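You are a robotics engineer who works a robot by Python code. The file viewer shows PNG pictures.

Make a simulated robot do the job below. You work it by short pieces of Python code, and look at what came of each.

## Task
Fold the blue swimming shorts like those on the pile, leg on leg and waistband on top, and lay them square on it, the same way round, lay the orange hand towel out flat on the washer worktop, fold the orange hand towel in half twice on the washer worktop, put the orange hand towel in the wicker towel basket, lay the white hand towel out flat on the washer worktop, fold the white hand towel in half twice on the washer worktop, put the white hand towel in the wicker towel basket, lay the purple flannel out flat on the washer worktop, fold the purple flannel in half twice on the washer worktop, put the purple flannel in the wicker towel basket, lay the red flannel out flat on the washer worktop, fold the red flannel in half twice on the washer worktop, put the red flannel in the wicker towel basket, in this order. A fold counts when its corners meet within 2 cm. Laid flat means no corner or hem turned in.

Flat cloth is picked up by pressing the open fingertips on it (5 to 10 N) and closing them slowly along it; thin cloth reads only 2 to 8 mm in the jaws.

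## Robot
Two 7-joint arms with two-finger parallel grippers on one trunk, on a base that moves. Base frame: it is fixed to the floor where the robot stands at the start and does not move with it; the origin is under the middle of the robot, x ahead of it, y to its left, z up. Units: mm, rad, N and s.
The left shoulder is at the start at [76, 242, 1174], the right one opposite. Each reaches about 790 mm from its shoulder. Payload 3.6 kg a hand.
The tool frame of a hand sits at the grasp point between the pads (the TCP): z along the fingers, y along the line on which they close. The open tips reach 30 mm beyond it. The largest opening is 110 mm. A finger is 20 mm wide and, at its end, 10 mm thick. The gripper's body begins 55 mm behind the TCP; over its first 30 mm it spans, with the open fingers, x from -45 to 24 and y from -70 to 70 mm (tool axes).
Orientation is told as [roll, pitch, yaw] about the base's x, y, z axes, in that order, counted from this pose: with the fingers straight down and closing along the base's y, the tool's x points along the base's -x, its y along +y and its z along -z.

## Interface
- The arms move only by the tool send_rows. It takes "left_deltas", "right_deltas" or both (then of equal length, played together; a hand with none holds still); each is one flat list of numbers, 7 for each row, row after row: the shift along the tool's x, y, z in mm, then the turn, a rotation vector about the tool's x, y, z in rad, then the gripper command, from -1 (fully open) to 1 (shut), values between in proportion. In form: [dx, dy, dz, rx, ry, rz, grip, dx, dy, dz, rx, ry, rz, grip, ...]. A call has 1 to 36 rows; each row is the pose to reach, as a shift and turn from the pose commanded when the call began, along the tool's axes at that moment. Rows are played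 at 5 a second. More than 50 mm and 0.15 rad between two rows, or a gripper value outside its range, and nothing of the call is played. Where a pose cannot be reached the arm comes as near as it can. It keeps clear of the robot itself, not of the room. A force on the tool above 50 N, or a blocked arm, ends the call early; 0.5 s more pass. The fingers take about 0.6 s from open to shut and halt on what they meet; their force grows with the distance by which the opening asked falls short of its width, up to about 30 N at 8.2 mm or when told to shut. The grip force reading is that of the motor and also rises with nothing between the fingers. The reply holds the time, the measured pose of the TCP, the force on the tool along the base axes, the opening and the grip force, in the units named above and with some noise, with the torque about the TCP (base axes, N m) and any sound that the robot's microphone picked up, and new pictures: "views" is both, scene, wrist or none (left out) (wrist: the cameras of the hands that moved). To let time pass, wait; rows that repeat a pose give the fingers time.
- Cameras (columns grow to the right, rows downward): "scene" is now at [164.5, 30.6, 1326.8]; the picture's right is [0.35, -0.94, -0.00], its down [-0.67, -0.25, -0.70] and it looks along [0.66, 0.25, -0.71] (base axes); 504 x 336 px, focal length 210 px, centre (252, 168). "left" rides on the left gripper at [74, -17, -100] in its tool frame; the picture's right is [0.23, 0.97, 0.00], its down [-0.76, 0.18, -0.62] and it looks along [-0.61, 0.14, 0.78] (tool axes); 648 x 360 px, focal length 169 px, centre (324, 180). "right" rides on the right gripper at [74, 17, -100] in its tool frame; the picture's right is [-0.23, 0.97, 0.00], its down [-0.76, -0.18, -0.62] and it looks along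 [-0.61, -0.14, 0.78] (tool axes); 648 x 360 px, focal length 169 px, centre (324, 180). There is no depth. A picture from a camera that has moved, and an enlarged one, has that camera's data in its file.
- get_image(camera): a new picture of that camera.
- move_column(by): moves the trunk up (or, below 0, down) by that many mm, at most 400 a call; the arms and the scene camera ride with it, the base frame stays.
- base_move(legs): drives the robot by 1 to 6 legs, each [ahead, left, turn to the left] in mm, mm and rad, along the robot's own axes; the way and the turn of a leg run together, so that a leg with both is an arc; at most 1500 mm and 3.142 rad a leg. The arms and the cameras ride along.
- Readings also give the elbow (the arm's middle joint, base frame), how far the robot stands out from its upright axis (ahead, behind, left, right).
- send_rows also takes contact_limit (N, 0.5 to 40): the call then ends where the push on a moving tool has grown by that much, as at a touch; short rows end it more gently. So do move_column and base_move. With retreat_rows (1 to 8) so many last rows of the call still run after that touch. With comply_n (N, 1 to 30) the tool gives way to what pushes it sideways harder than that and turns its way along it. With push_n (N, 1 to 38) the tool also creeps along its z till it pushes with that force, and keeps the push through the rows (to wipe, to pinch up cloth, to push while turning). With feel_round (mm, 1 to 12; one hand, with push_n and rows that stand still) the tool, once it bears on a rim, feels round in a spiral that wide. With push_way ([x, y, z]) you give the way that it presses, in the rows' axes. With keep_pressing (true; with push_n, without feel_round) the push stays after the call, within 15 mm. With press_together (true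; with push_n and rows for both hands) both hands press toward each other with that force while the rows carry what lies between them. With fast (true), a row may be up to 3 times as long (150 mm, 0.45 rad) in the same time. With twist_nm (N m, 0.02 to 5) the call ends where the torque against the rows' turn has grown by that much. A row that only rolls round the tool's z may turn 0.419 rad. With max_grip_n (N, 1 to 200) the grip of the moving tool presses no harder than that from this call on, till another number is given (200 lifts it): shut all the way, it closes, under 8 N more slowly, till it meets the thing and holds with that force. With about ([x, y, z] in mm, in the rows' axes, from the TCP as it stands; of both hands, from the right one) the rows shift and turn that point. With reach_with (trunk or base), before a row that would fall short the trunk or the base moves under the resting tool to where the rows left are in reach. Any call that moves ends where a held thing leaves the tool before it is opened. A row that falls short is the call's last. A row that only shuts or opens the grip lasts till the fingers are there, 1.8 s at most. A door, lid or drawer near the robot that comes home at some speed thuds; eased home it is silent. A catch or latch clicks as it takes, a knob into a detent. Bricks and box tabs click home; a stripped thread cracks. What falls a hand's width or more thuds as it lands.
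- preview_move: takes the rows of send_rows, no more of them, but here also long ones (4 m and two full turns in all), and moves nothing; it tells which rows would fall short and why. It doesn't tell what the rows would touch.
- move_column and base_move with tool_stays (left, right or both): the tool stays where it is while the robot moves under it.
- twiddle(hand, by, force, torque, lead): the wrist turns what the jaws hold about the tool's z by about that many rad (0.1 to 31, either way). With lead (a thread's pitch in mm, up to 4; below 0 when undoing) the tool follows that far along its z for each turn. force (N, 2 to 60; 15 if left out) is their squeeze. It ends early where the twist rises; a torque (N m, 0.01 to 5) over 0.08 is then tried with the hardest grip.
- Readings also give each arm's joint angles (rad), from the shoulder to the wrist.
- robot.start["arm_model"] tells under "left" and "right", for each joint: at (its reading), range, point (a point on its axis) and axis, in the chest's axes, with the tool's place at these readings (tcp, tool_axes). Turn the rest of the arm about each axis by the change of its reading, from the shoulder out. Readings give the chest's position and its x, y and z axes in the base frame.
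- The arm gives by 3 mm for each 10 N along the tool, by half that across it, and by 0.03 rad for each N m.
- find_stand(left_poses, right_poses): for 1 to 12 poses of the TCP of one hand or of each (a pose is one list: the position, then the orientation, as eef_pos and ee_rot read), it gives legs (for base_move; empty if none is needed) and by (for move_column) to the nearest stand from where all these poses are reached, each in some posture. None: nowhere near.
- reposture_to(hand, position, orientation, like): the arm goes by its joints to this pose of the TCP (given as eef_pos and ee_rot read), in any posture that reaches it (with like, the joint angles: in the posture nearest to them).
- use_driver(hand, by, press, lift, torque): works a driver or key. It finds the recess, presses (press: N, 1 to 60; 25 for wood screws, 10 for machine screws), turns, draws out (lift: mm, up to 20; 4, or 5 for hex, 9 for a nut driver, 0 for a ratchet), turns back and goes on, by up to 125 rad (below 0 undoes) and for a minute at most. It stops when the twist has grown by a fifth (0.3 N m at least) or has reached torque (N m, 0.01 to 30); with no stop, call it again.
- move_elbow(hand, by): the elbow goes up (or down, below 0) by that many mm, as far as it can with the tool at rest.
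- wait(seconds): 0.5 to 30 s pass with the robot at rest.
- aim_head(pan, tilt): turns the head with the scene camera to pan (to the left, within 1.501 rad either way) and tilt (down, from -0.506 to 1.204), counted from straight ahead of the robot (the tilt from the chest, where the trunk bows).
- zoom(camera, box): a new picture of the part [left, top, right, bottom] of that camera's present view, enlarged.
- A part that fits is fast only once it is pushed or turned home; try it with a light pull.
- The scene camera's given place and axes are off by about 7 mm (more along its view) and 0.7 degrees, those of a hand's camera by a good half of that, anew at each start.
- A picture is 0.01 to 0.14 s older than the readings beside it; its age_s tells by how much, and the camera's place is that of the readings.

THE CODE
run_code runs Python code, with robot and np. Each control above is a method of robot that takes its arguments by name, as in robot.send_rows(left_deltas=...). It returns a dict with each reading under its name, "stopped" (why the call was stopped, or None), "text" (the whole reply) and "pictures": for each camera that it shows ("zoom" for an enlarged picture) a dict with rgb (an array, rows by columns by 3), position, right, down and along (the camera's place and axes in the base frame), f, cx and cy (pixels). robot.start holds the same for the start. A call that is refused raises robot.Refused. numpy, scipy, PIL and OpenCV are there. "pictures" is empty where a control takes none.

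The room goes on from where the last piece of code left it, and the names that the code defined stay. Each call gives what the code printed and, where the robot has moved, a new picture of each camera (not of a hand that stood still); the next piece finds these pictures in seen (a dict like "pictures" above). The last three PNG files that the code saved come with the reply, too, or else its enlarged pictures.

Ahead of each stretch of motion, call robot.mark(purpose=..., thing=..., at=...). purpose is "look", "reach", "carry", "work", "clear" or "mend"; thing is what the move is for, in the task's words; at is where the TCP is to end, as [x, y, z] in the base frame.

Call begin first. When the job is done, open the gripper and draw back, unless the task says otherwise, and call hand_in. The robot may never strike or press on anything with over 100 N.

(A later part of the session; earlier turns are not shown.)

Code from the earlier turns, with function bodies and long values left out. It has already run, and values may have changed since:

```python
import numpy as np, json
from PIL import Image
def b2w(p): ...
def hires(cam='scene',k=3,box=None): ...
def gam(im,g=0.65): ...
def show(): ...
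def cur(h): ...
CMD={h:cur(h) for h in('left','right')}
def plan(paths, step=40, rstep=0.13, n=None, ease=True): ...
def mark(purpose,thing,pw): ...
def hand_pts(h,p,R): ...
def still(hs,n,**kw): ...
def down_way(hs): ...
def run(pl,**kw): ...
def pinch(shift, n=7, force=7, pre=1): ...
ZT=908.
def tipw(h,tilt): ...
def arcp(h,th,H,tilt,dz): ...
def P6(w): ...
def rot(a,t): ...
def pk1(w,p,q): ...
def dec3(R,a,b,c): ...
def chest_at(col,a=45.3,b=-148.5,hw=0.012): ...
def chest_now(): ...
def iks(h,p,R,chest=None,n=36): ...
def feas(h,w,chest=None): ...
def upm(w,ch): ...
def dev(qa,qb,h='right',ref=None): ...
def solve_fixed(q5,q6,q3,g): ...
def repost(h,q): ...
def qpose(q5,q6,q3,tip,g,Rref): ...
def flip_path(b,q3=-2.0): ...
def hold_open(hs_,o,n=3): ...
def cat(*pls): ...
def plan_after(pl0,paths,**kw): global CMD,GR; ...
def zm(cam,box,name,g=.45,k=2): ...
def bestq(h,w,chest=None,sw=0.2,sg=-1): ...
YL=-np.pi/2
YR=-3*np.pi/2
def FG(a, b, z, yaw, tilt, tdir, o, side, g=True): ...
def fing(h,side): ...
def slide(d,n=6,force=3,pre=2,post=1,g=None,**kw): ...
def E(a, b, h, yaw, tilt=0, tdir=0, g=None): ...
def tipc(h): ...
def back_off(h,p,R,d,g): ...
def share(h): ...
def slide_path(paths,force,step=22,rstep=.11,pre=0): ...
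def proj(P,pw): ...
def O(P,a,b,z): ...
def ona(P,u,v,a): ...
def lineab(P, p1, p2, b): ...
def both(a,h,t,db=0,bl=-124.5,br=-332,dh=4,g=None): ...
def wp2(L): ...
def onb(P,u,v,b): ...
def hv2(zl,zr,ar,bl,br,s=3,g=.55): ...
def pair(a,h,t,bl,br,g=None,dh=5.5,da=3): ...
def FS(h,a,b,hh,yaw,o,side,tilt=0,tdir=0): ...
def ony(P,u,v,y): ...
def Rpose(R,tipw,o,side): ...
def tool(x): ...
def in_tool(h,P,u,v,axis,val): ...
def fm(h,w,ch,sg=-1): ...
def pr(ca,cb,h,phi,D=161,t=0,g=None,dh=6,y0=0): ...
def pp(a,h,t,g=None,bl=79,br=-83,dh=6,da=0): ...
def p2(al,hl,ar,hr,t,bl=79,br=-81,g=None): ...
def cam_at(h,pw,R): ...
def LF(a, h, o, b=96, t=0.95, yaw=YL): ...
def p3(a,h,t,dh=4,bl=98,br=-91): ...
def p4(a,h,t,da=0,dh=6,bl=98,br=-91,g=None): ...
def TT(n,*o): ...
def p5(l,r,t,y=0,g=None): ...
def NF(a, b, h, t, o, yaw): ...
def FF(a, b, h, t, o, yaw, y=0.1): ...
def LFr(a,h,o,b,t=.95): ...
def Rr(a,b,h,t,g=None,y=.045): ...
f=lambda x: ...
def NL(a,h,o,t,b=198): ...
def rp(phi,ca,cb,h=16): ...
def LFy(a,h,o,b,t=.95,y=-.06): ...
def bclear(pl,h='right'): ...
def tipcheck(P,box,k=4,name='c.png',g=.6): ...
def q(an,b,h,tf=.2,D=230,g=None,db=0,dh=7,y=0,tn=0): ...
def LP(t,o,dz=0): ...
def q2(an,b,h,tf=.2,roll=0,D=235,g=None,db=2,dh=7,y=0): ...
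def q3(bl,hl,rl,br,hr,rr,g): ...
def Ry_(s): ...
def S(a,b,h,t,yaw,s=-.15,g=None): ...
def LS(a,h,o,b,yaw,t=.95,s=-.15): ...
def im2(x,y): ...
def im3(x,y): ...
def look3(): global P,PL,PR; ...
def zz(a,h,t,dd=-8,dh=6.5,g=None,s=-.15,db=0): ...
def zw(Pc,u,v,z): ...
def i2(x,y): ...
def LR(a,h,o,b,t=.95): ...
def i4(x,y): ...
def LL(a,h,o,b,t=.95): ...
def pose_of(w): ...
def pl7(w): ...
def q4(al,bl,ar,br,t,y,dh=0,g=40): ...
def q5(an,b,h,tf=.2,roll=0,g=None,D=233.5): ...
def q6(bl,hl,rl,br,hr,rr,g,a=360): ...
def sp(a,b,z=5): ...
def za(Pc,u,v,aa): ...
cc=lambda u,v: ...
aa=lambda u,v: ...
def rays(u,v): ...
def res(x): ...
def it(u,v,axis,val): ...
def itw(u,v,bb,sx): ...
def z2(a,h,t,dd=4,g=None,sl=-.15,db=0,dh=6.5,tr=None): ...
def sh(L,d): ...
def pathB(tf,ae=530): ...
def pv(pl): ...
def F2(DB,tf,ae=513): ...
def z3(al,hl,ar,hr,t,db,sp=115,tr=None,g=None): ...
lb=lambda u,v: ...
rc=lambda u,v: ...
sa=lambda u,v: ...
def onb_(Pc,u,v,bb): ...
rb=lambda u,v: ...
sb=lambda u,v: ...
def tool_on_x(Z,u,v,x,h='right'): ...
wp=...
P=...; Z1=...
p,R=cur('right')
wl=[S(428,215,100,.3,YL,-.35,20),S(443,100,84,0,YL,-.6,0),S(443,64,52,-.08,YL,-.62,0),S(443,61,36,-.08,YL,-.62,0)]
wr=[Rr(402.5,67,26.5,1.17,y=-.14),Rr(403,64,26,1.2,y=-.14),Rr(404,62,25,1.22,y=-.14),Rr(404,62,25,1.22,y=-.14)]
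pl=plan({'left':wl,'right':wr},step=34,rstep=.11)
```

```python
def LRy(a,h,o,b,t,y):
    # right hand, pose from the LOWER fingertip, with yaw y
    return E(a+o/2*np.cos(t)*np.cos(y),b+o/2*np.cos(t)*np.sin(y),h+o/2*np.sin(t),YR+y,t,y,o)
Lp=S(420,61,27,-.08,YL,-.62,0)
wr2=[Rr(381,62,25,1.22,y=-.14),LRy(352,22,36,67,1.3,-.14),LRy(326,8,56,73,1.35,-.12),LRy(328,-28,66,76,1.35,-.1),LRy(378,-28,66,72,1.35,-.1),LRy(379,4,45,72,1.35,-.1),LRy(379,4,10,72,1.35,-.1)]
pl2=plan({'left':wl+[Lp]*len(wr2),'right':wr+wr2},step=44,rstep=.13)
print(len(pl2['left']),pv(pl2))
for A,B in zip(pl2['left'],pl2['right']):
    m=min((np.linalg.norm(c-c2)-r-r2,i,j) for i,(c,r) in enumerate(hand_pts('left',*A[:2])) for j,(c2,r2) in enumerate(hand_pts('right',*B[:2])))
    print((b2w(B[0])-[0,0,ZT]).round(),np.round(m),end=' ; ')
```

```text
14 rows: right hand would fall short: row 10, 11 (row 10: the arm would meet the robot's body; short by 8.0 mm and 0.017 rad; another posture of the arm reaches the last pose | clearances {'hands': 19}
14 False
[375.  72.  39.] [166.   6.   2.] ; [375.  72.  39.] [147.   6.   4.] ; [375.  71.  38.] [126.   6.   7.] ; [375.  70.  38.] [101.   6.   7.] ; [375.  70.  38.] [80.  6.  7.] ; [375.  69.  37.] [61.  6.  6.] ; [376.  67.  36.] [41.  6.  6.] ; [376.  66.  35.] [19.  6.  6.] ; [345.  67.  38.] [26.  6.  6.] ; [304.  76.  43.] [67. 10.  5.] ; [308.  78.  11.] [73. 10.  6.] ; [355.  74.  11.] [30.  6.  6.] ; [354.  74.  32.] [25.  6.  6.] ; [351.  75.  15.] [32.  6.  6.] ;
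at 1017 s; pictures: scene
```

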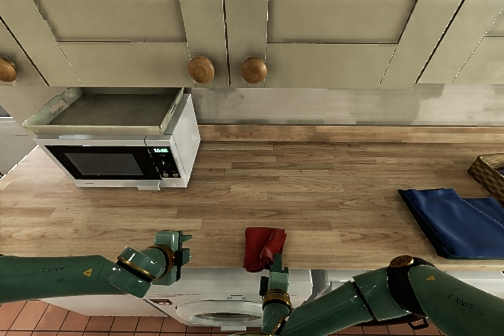

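```python
mark('mend','red flannel',np.array([442,78,ZT+52]))
if pv(pl):
    r=run(pl);show();print(tipc('left'),tipc('right'))
    Z1=zm('right',[230,60,410,220],'b.png',.45,2)
    Z2=zm('left',[240,90,400,230],'a.png',.45,2)
    P=hires('scene',3);gam(P['rgb'][600:1000,600:950],.55).resize((1050,1200),Image.BICUBIC).save('c.png')
```

```text
11 rows: every row is in reach | clearances {'hands': 17}
t 1019.9 stopped None base [4.69850e+01 1.49909e+02 1.00000e-03] chest [  55.  150. 1426.] pitch 0.017 travel [-539.0, 224.0]
left [443.9  78.8 968.5] z [-0.07 -0.58 -0.81] y [ 1.   -0.   -0.08] F [ 0.3 -0.1  0.2] open 0.0 gf 23.7 elb [ 317.  420. 1229.] q [0.901, 0.182, -1.546, 1.203, 1.67, -0.89, -0.469]
right [376.7  65.5 943.1] z [ 0.93 -0.13 -0.35] y [-0.35  0.05 -0.94] F [ 1.  -0.   1.5] open 7.3 gf 26.9 elb [ 258. -141. 1176.] q [0.693, 0.237, -2.114, 1.543, 0.26, -2.173, 1.412]
[441.9  61.3  36.2] [404.5  61.7  24.6]
at 1020 s; pictures: scene, right, left, b.png, a.png, c.png
```

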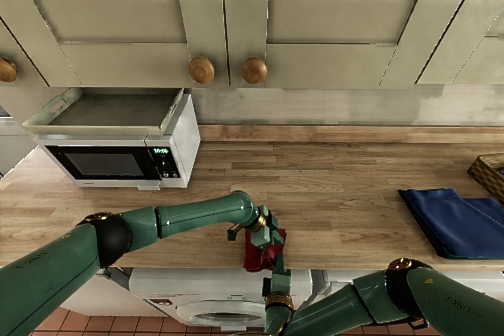

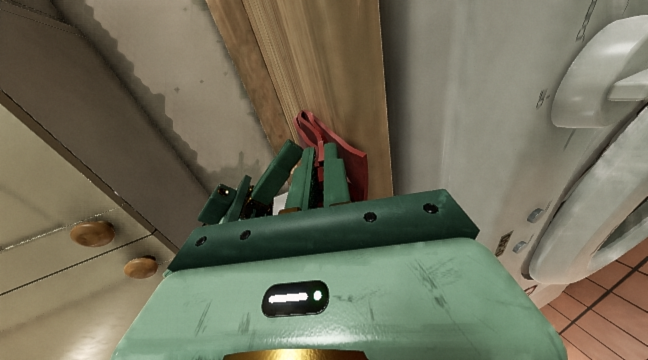

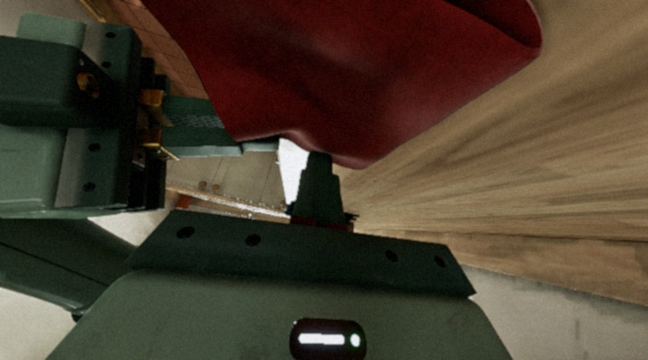

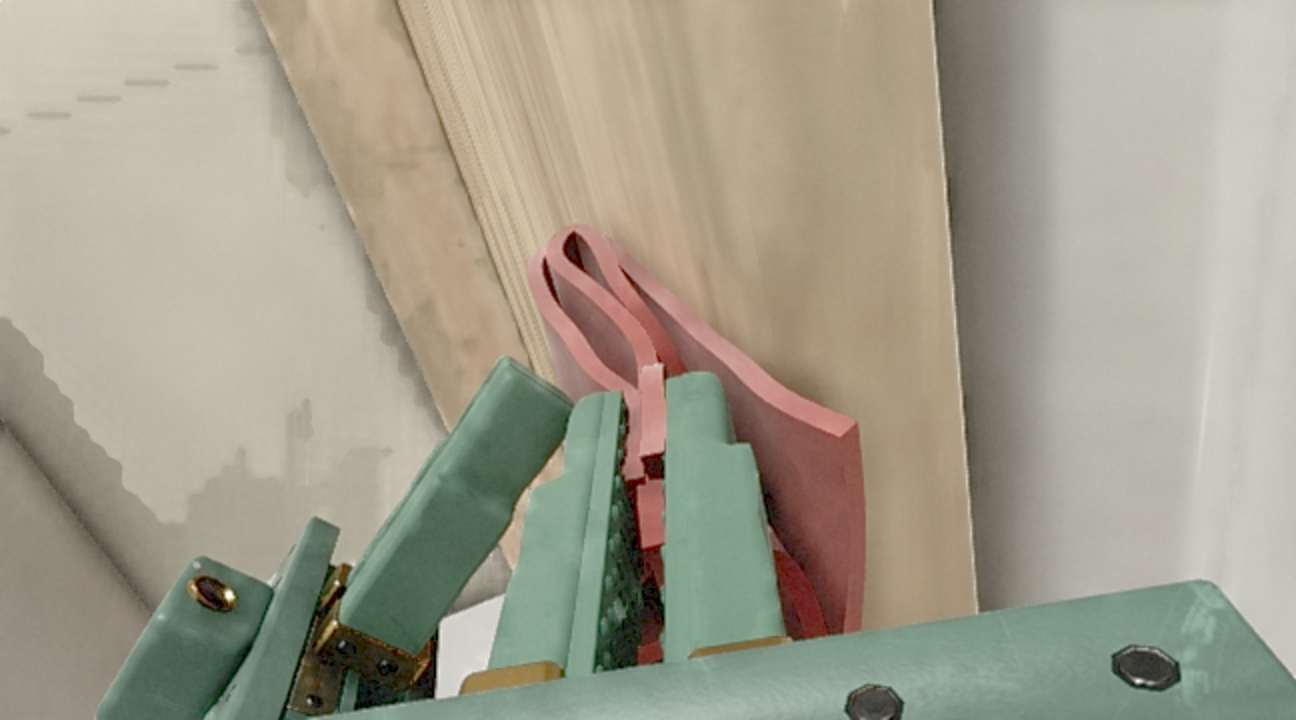

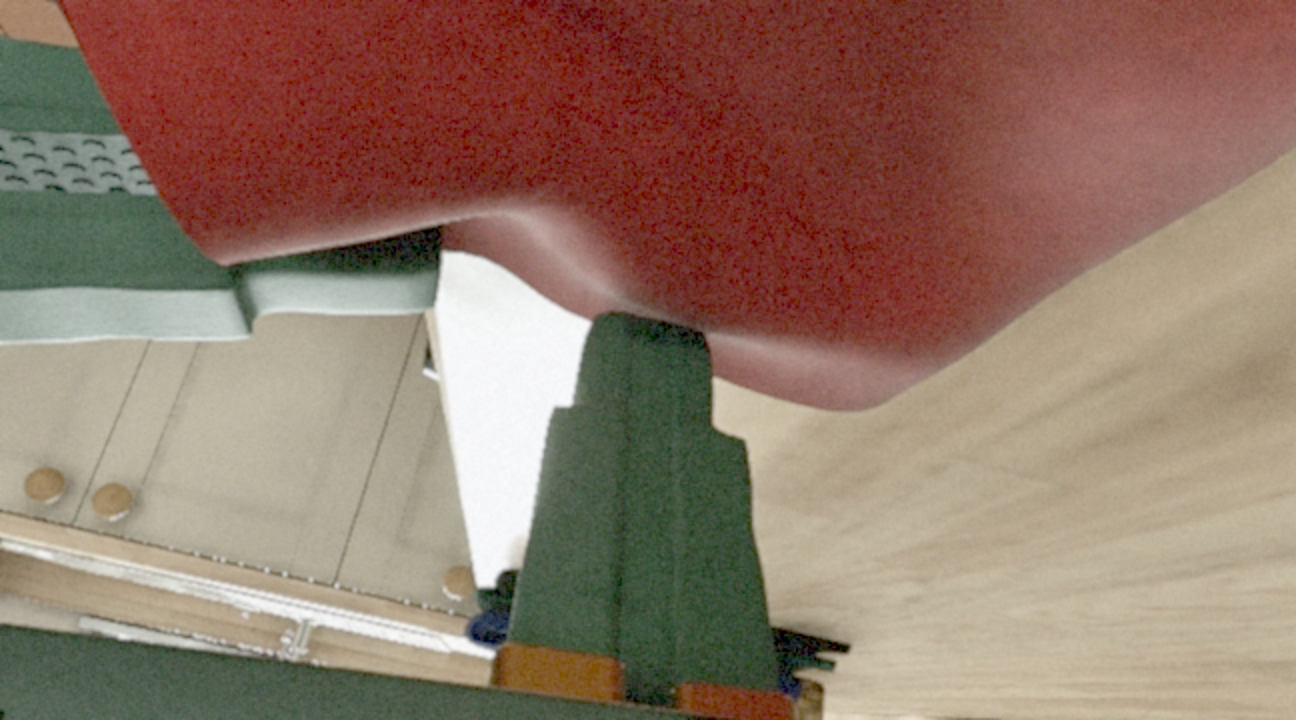

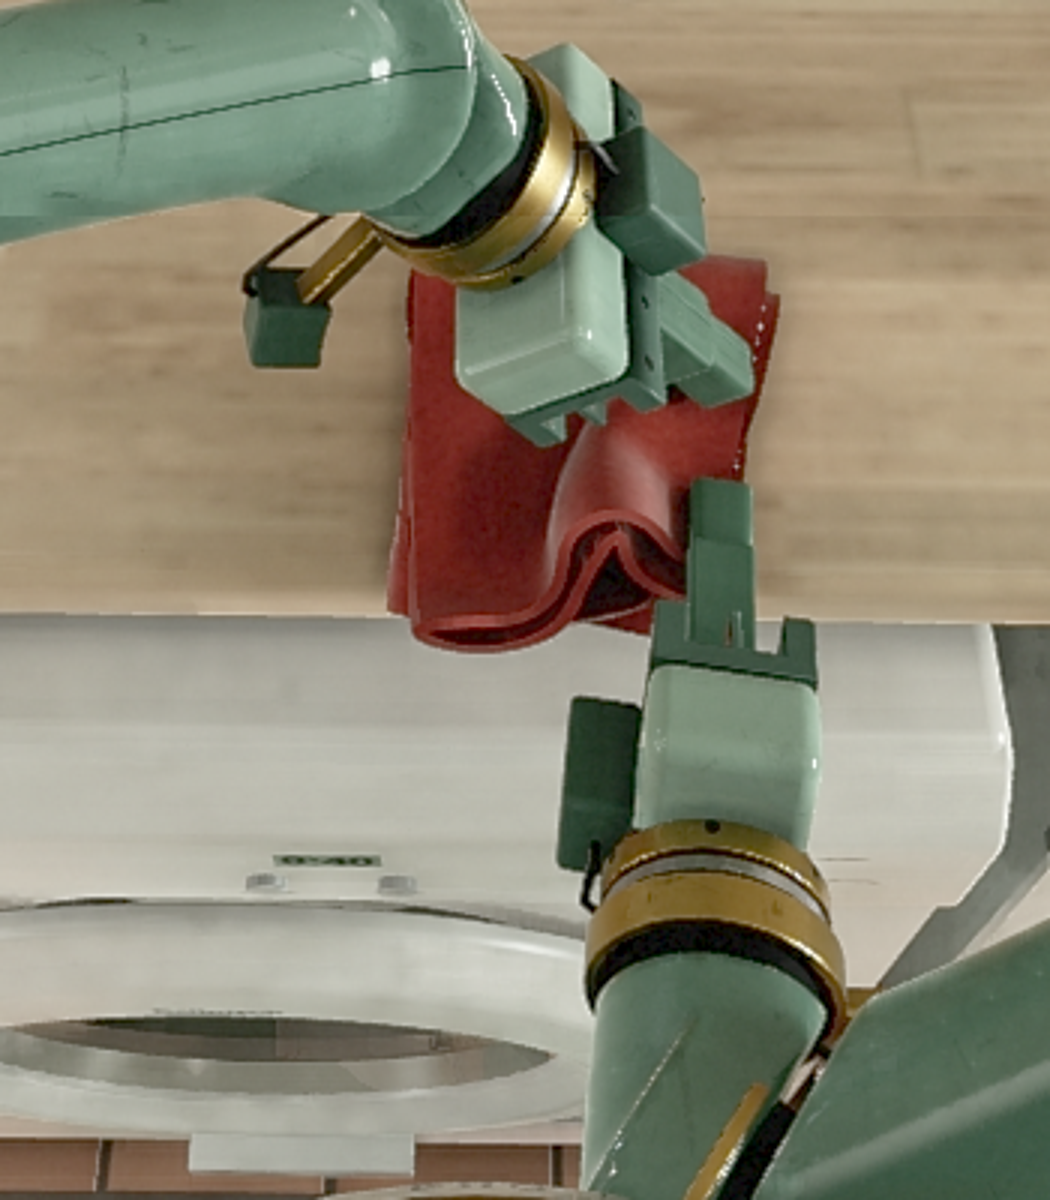

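```python
mark('mend','red flannel',np.array([443,82,ZT+45]))
pl=plan({'left':[S(441,65,26,-.08,YL,-.62,0)]},n=3,ease=False)
pl['left']+=[pl['left'][-1]]*6
r=run(pl,push_n=4,push_way=down_way(['left']));show();print(tipc('left'),tipc('right'))
Z1=zm('right',[230,60,410,220],'b.png',.45,2)
P=hires('scene',3);gam(P['rgb'][600:1000,600:950],.55).resize((1050,1200),Image.BICUBIC).save('c.png')
```

```text
t 1021.8 stopped None base [4.69850e+01 1.49909e+02 1.00000e-03] chest [  55.  150. 1426.] pitch 0.017 travel [-539.0, 224.0]
left [442.5  83.1 954.6] z [-0.07 -0.58 -0.81] y [ 1.   -0.   -0.08] F [ 1.8 -0.9  3. ] open 0.0 gf 23.4 elb [ 311.  418. 1222.] q [0.874, 0.176, -1.541, 1.168, 1.669, -0.873, -0.517]
right [376.6  65.6 943.1] z [ 0.93 -0.13 -0.35] y [-0.35  0.05 -0.94] F [0.9 0.1 1. ] open 7.3 gf 26.8 elb [ 258. -141. 1176.] q [0.693, 0.237, -2.114, 1.543, 0.26, -2.173, 1.412]
[440.5  65.6  22.3] [404.5  61.8  24.6]
at 1022 s; pictures: scene, left, b.png, c.png
```

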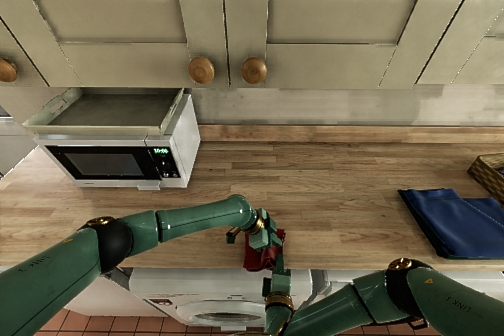

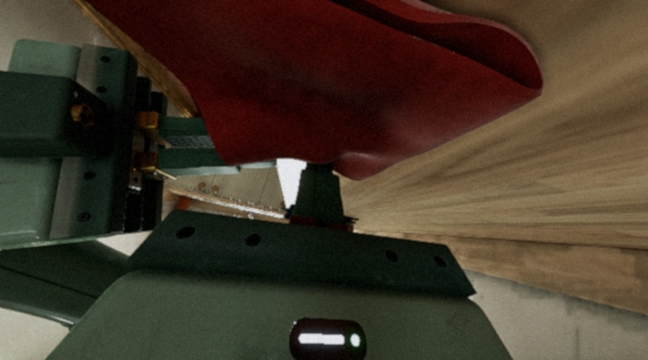

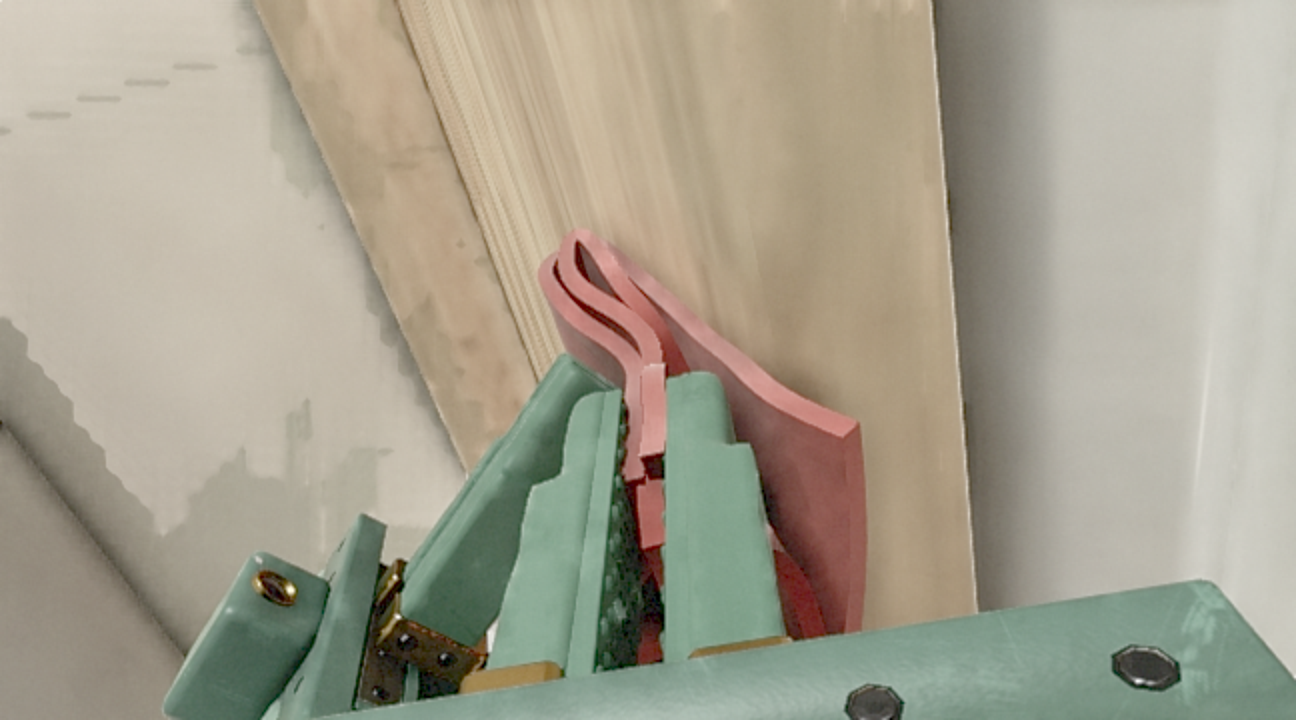

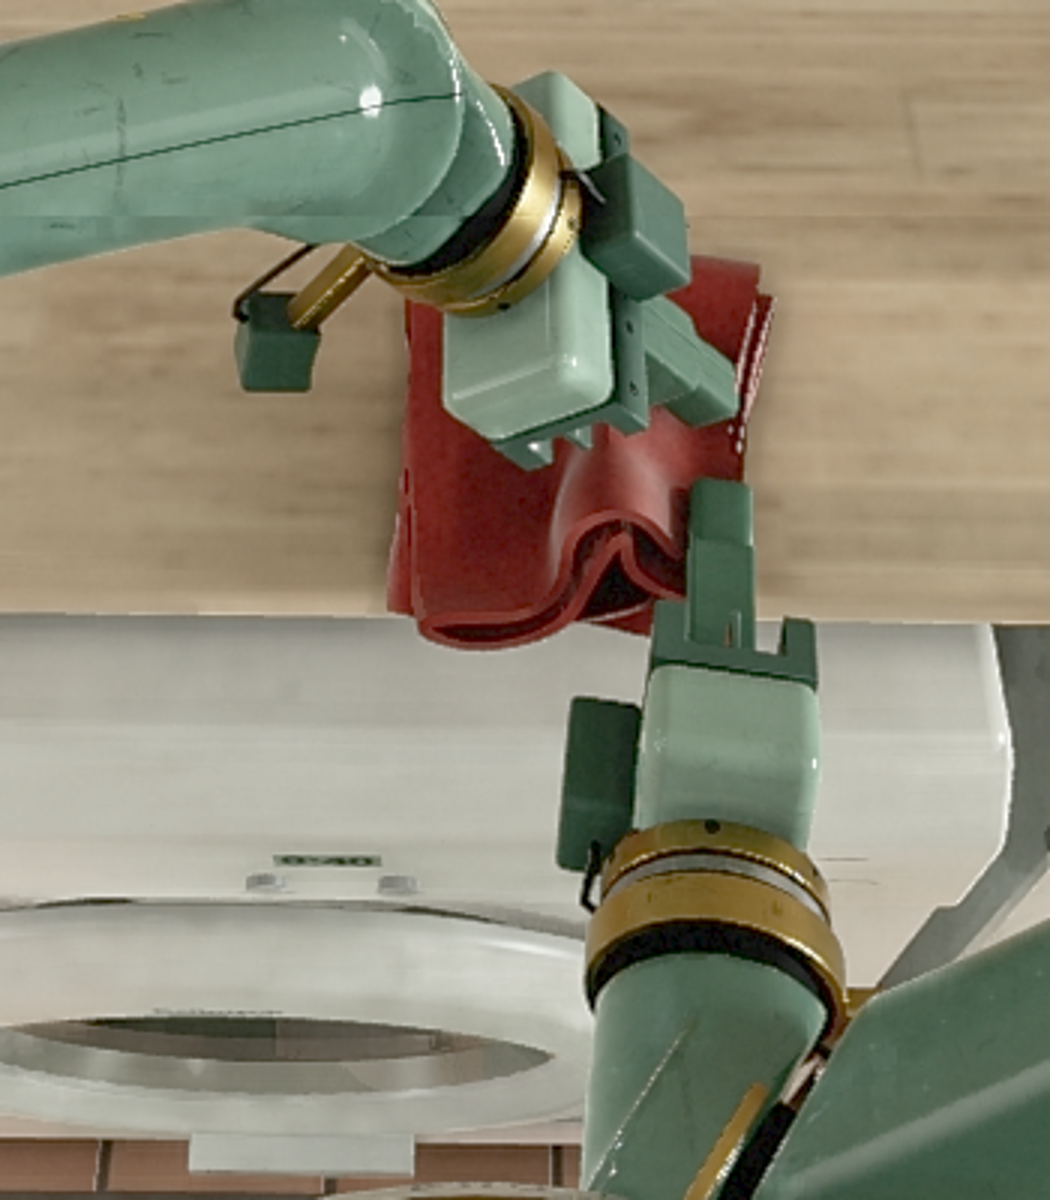

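```python
def shifted(h,d,g=None):
    return dict(p=b2w(CMD[h][0])+np.array(d,float),R=CMD[h][1],g=g)
mark('mend','red flannel',b2w(CMD['right'][0])+[-22,0,0])
pl=plan({'left':[shifted('left',[-22,0,-.8])],'right':[shifted('right',[-22,0,0])]},n=6)
if pv(pl):
    r=run(pl);show();print(tipc('left'),tipc('right'))
    Z1=zm('right',[230,60,410,220],'b.png',.45,2)
    P=hires('scene',3);gam(P['rgb'][600:1000,600:950],.55).resize((1050,1200),Image.BICUBIC).save('c.png')
```

```text
6 rows: every row is in reach | clearances {'hands': 18}
t 1023.3 stopped None base [4.69850e+01 1.49909e+02 1.00000e-03] chest [  55.  150. 1426.] pitch 0.017 travel [-539.0, 224.0]
left [421.4  83.3 954.2] z [-0.07 -0.58 -0.81] y [ 1.   -0.   -0.08] F [ 1.3 -0.1  4. ] open 0.0 gf 23.6 elb [ 307.  430. 1219.] q [0.86, 0.213, -1.569, 1.265, 1.588, -0.845, -0.426]
right [354.1  65.9 943.3] z [ 0.93 -0.13 -0.35] y [-0.35  0.05 -0.94] F [1.9 0.1 1. ] open 7.3 gf 26.6 elb [ 243. -144. 1166.] q [0.635, 0.25, -2.094, 1.571, 0.239, -2.232, 1.421]
[419.4  65.8  21.9] [382.   62.1  24.8]
at 1023 s; pictures: scene, right, left, b.png, c.png
```

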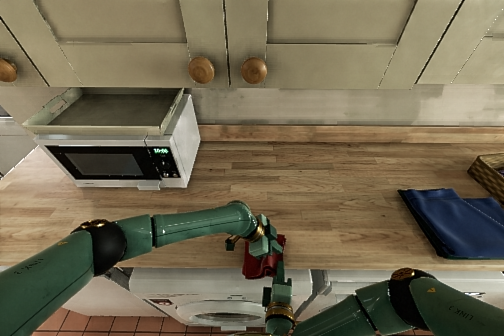

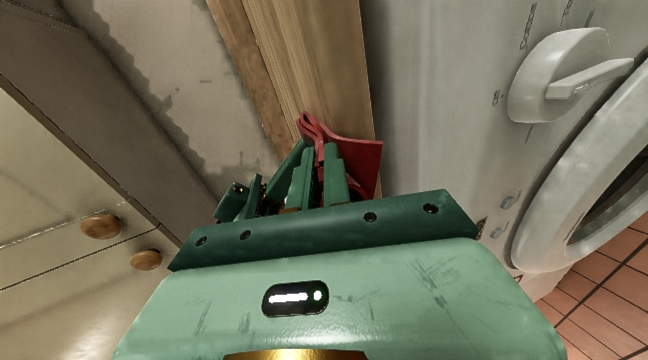

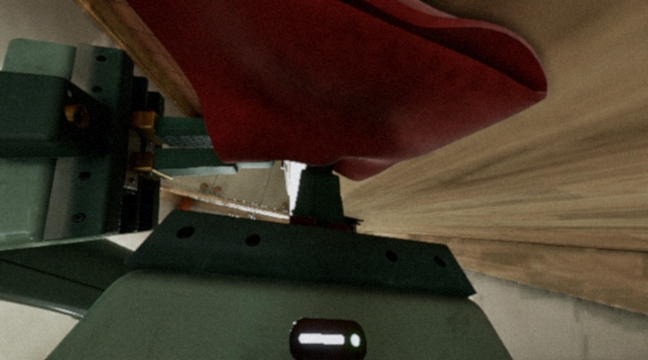

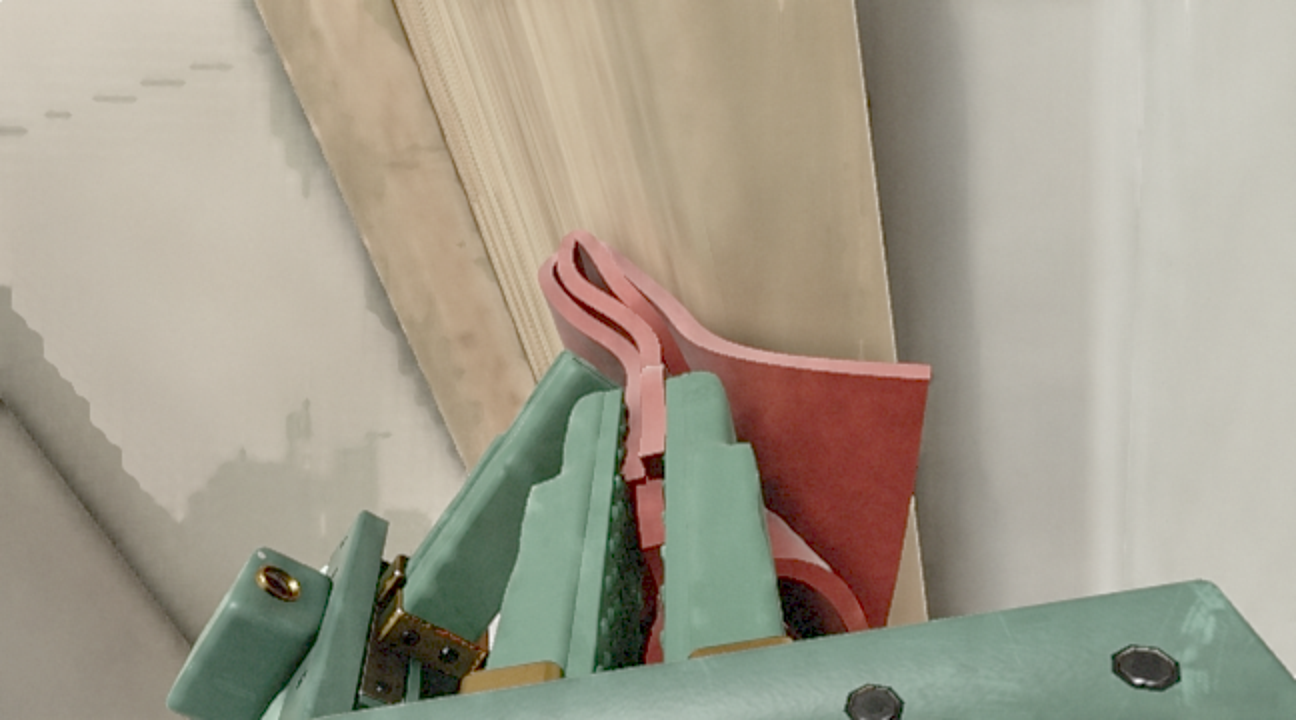

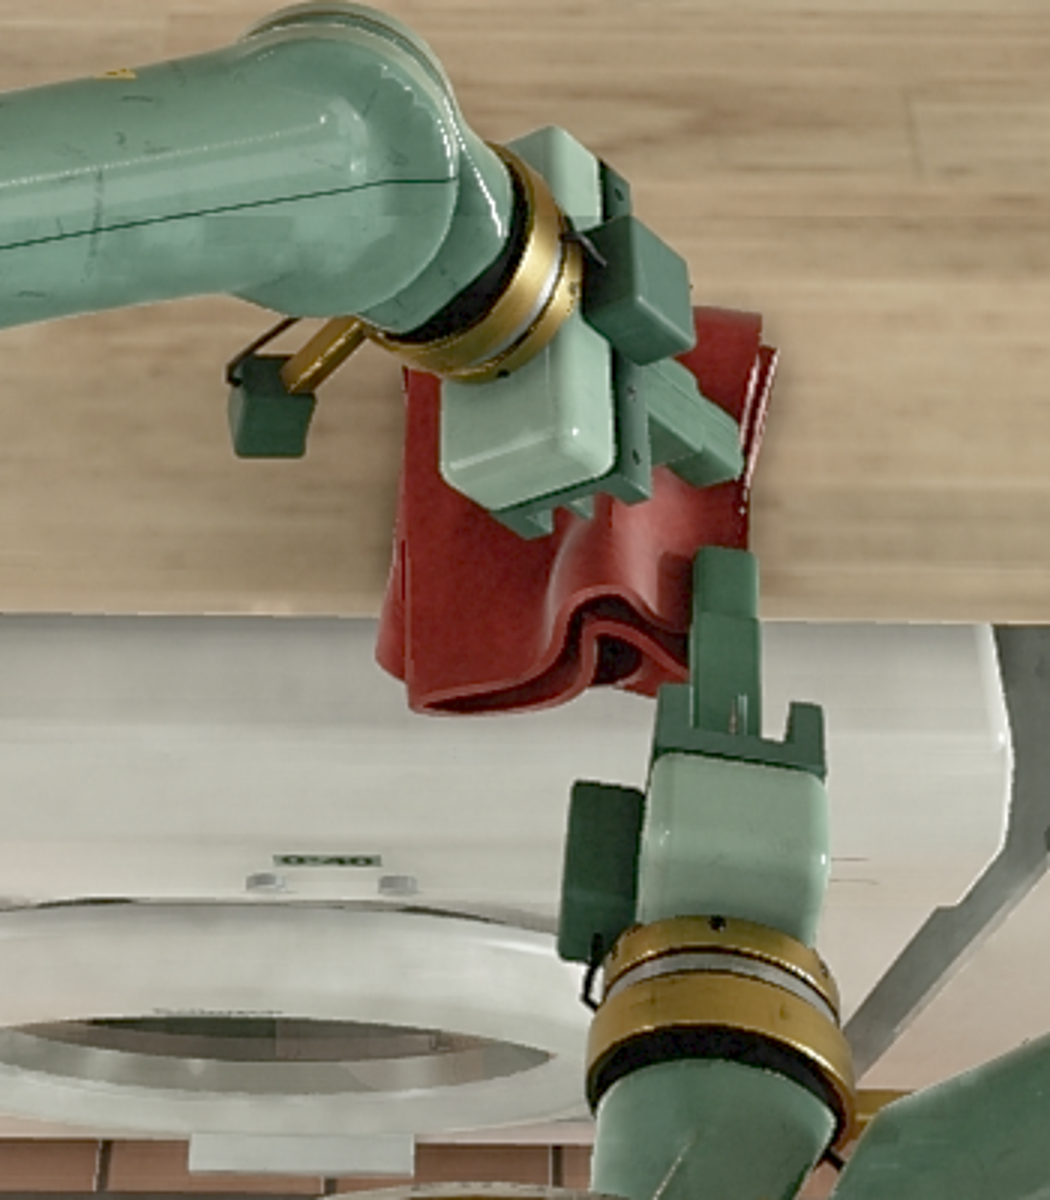

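```python
for n,(u,v) in dict(Bc=(929,373),B2=(830,367),B3=(740,352),B4=(690,328)).items(): print(n,[onb_(Z1,u,v,bb) for bb in(57,60,63)])
print('worktop lower edge',za(Z1,893,340,386),za(Z1,860,40,386))
```

```text
Bc [array([351.7,  57. , -13.8]), array([357.9,  60. , -17.8]), array([364.2,  63. , -21.8])]
B2 [array([369.7,  57. ,  -5.4]), array([377. ,  60. ,  -8.9]), array([384.3,  63. , -12.4])]
B3 [array([395.7,  57. ,   1.7]), array([404.5,  60. ,  -1.4]), array([413.3,  63. ,  -4.5])]
B4 [array([425.8,  57. ,   2.2]), array([436.5,  60. ,  -0.9]), array([447.1,  63. ,  -3.9])]
worktop lower edge [386.   63.3 -28.3] [386.    8.8 -29.3]
at 1023 s; pictures: none, as the robot has not moved
```

```python
mark('mend','red flannel',np.array([325,72,ZT+8]))
wr=[LRy(374,20,22,63,1.22,-.14),LRy(358,14,38,65,1.2,-.14),LRy(340,3,54,68,1.18,-.12),LRy(334,-16,66,70,1.18,-.1),LRy(338,-35,74,70,1.2,-.1)]
pl=plan({'right':wr},step=13,rstep=.08)
pl2=dict(pl);pl2['left']=still(['left'],len(pl['right']))['left']
if pv(pl2):
    r=run(pl);show();print(tipc('left'),fing('right',1)-[0,0,ZT])
    Z1=zm('right',[230,60,430,240],'b.png',.45,2)
    P=hires('scene',3);gam(P['rgb'][600:1000,600:950],.55).resize((1050,1200),Image.BICUBIC).save('c.png')
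```

```text
7 rows: every row is in reach | clearances {'hands': 23}
t 1025.3 stopped None base [4.69850e+01 1.49909e+02 1.00000e-03] chest [  56.  150. 1426.] pitch 0.017 travel [-539.0, 224.0]
left [421.3  83.3 954.1] z [-0.07 -0.58 -0.81] y [ 1.   -0.   -0.08] F [ 1.3 -0.4  3.9] open 0.0 gf 23.6 elb [ 307.  430. 1219.] q [0.862, 0.215, -1.569, 1.267, 1.588, -0.845, -0.424]
right [323.7  71.  917.2] z [ 0.93 -0.09 -0.36] y [-0.36  0.03 -0.93] F [ 0.8 -0.1  0.8] open 72.5 gf 0.1 elb [ 227. -134. 1154.] q [0.578, 0.213, -2.15, 1.496, 0.208, -2.215, 1.461]
[419.3  65.8  21.8] [338.3  69.3 -35.5]
at 1025 s; pictures: scene, right, b.png, c.png
```

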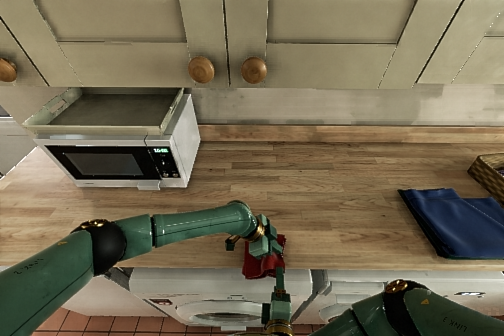

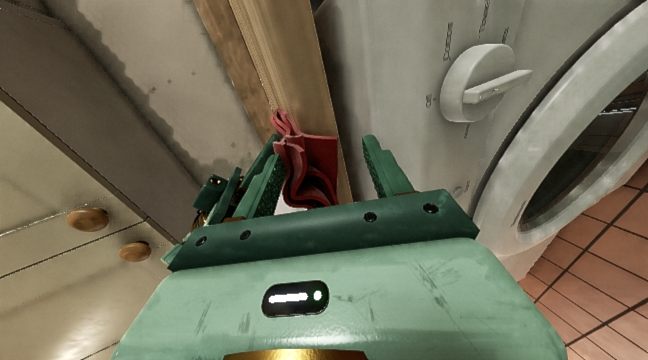

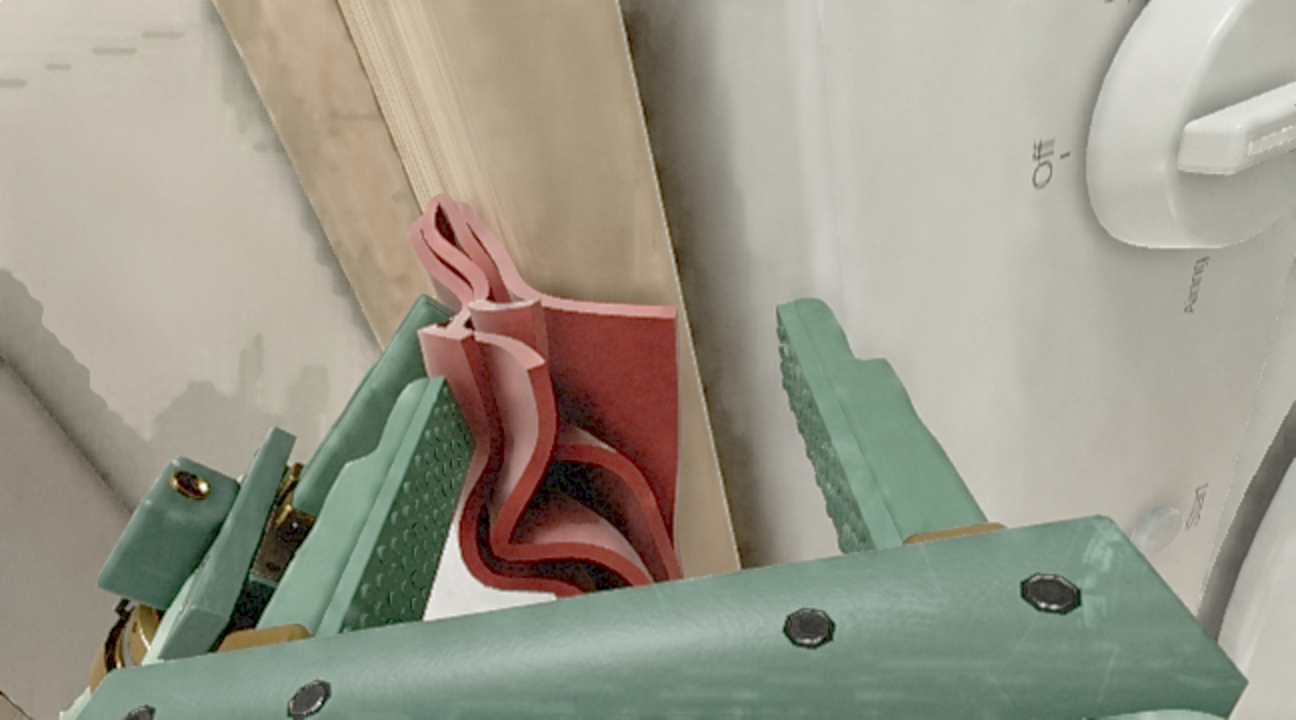

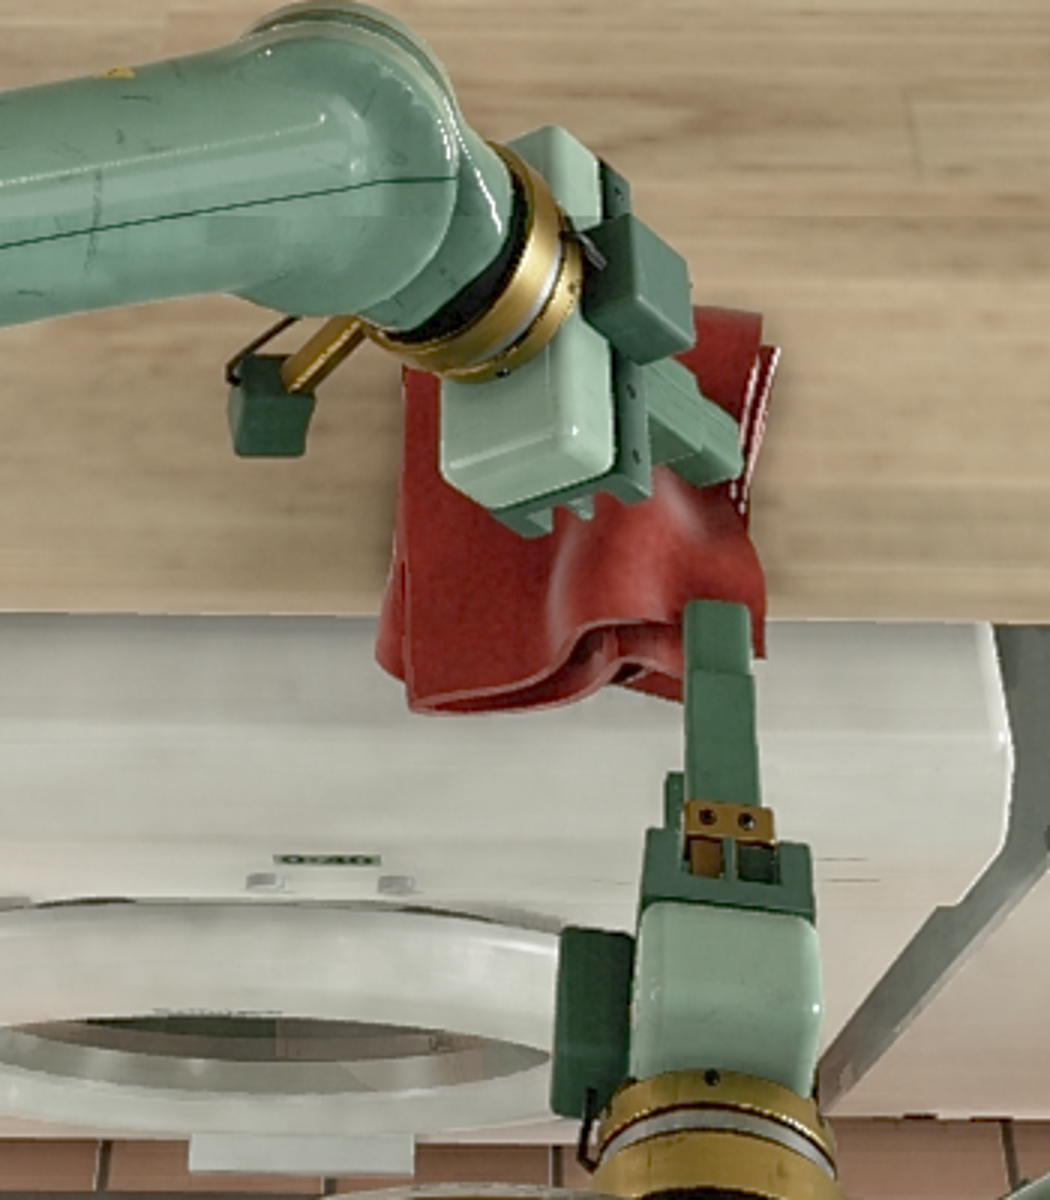

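```python
for n,(u,v) in dict(OU=(425,334),IU=(535,364),T=(537,304),B=(676,313),ruck=(468,540),OUedge=(485,450)).items(): print(n,[onb_(Z1,u,v,bb) for bb in((50,55,60) if n not in('ruck','OUedge') else (75,85,100,110))])
TT('OU',(Z1,425,334),(P,*sb(764,657)))
TT('T',(Z1,537,304),(P,*sb(764,657)))
print(fing('right',-1)-[0,0,ZT])
```

```text
OU [array([378.9,  50. ,  34. ]), array([397.5,  55. ,  34.5]), array([416.2,  60. ,  34.9])]
IU [array([334.7,  50. ,  17.3]), array([348.2,  55. ,  15.8]), array([361.7,  60. ,  14.3])]
T [array([369.8,  50. ,   8.4]), array([387.4,  55. ,   5.9]), array([405. ,  60. ,   3.4])]
B [array([332.8,  50. , -10.1]), array([346.1,  55. , -14.8]), array([359.4,  60. , -19.5])]
ruck [array([328.8,  75. ,  40.9]), array([345.1,  85. ,  42.5]), array([369.4, 100. ,  44.9]), array([385.7, 110. ,  46.5])]
OUedge [array([362.1,  75. ,  31.9]), array([383.3,  85. ,  32.1]), array([415. , 100. ,  32.5]), array([436.2, 110. ,  32.8])]
OU [358.   50.8  32.2] [6.4 6.4]
T [364.5  51.1   8.5] [2.6 2.6]
[364.6  67.   32. ]
at 1025 s; pictures: none, as the robot has not moved
```

```python
Za=zm('right',[260,115,360,175],'b.png',.45,2)
Sa=zm('scene',[255,255,295,287],'c.png',.5,2)
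```

```text
at 1025 s; pictures: b.png, c.png
```

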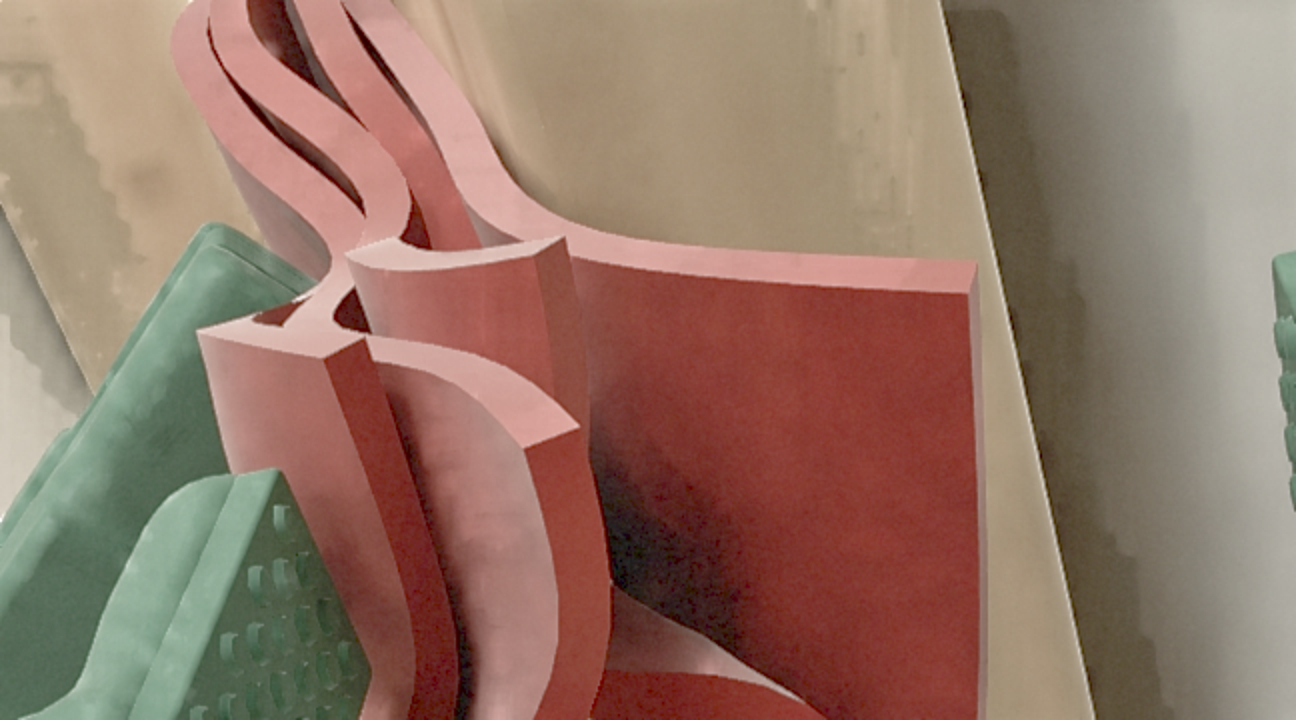

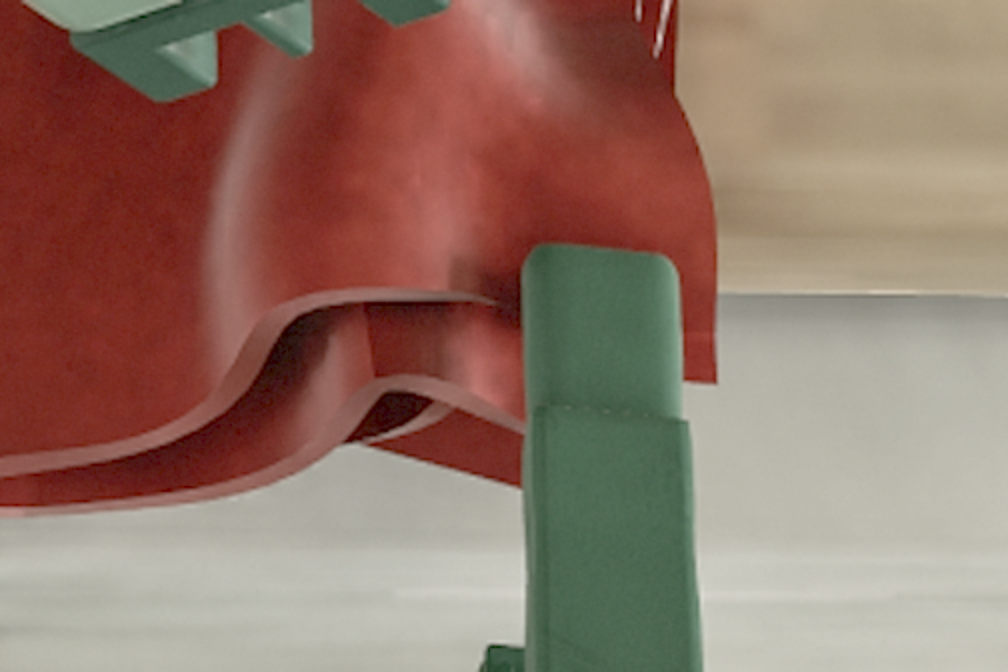

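```python
def mix(nm,Z,uv,Sx,suv):
    # point on the hand camera's ray whose a matches the scene ray at that height; and the scene's b there
    best=None
    for bb in np.arange(20,110,.25):
        x=onb_(Z,*uv,bb);s=zw(Sx,*suv,x[2]-4)
        e=abs(s[0]-x[0])
        if best is None or e<best[0]: best=(e,x,s)
    print(nm,'hand cam',best[1],'scene',best[2])
mix('OU',Za,(345,347),Sa,(715,334));mix('T',Za,(552,247),Sa,(717,383))
for n,(u,v) in dict(OU=(345,347),IU=(552,437),T=(552,247),B=(972,278),hump=(200,331)).items(): print(n,[onb_(Za,u,v,bb) for bb in(45,50,55,60)])
print('finger in scene',zw(Sa,600,250,41-4),'told',b2w(cur('right')[0]+cur('right')[1]@np.array([0,-36.2-10,30]))-[0,0,ZT])
print('IU edge',zw(Sa,524,428,15),'B edge',zw(Sa,521,487,-15),zw(Sa,350,440,-5))
```

```text
OU hand cam [365.1  49.8  25.7] scene [365.   54.4  21.7]
T hand cam [364.2  48.    9.3] scene [363.8  52.5   5.3]
OU [array([348.7,  45. ,  26.2]), array([365.9,  50. ,  25.7]), array([383.1,  55. ,  25.2]), array([400.3,  60. ,  24.7])]
IU [array([320.3,  45. ,  18.8]), array([333.7,  50. ,  17.4]), array([347.1,  55. ,  15.9]), array([360.6,  60. ,  14.4])]
T [array([353.5,  45. ,  10.8]), array([371.3,  50. ,   8.3]), array([389.1,  55. ,   5.8]), array([406.9,  60. ,   3.2])]
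B [array([319.6,  45. ,  -5.5]), array([332.9,  50. , -10.2]), array([346.3,  55. , -14.9]), array([359.6,  60. , -19.6])]
hump [array([364.6,  45. ,  34.6]), array([383.8,  50. ,  35.2]), array([403.1,  55. ,  35.7]), array([422.3,  60. ,  36.3])]
finger in scene [370.8  71.3  37. ] told [368.21788174  66.72925706  41.29960337]
IU edge [354.8  81.2  15. ] B edge [356.1  79.1 -15. ] [359.2 104.   -5. ]
at 1025 s; pictures: none, as the robot has not moved
```

```python
wr=[LRy(347,-33,87,64,1.25,-.1),LRy(372,-30,85,60.5,1.32,-.1),LRy(381,-22,79,60,1.35,-.1),LRy(381.5,-5,62,59.5,1.3,-.1),LRy(381.5,8,44,59,1.22,-.1)]
pl=plan({'right':wr},step=11,rstep=.08)
pl2=dict(pl);pl2['left']=still(['left'],len(pl['right']))['left']
print(pv(pl2))
for p,R,g in pl['right']:
    o=(1-g)*55
    print((b2w(p+R@np.array([0,o/2,30]))-[0,0,ZT]).round(),(b2w(p+R@np.array([0,-o/2,30]))-[0,0,ZT]).round())
```

```text
8 rows: every row is in reach | clearances {'hands': 18}
True
[341.  67. -33.] [369.  64.  42.]
[349.  63. -33.] [376.  61.  50.]
[361.  62. -31.] [385.  59.  51.]
[372.  61. -30.] [393.  58.  52.]
[381.  60. -20.] [398.  58.  55.]
[381.  59.  -4.] [398.  58.  54.]
[381.  59.   5.] [397.  58.  51.]
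[382.  59.   8.] [397.  57.  49.]
at 1025 s; pictures: scene
```

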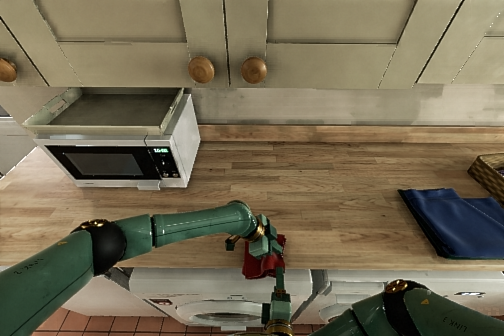

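```python
mark('mend','red flannel',np.array([361,61,ZT+39]))
r=run(pl);show();print(tipc('left'),fing('right',1)-[0,0,ZT])
Zb=zm('right',[270,115,370,205],'b.png',.45,2)
Sb=zm('scene',[250,250,300,290],'c.png',.5,2)
```

```text
t 1027.2 stopped None base [4.69850e+01 1.49909e+02 1.00000e-03] chest [  56.  150. 1425.] pitch 0.018 travel [-539.0, 224.0]
left [421.3  83.3 954.1] z [-0.07 -0.58 -0.81] y [ 1.   -0.   -0.08] F [ 1.4 -0.3  3.9] open 0.0 gf 23.2 elb [ 307.  430. 1219.] q [0.862, 0.215, -1.569, 1.269, 1.588, -0.845, -0.424]
right [361.5  61.1 946.1] z [ 0.93 -0.09 -0.34] y [-0.34  0.03 -0.94] F [ 1.1 -0.2  0.5] open 44.5 gf 0.1 elb [ 254. -150. 1174.] q [0.684, 0.269, -2.138, 1.602, 0.232, -2.204, 1.419]
[419.3  65.8  21.8] [381.9  58.9   6.9]
at 1027 s; pictures: scene, right, b.png, c.png
```

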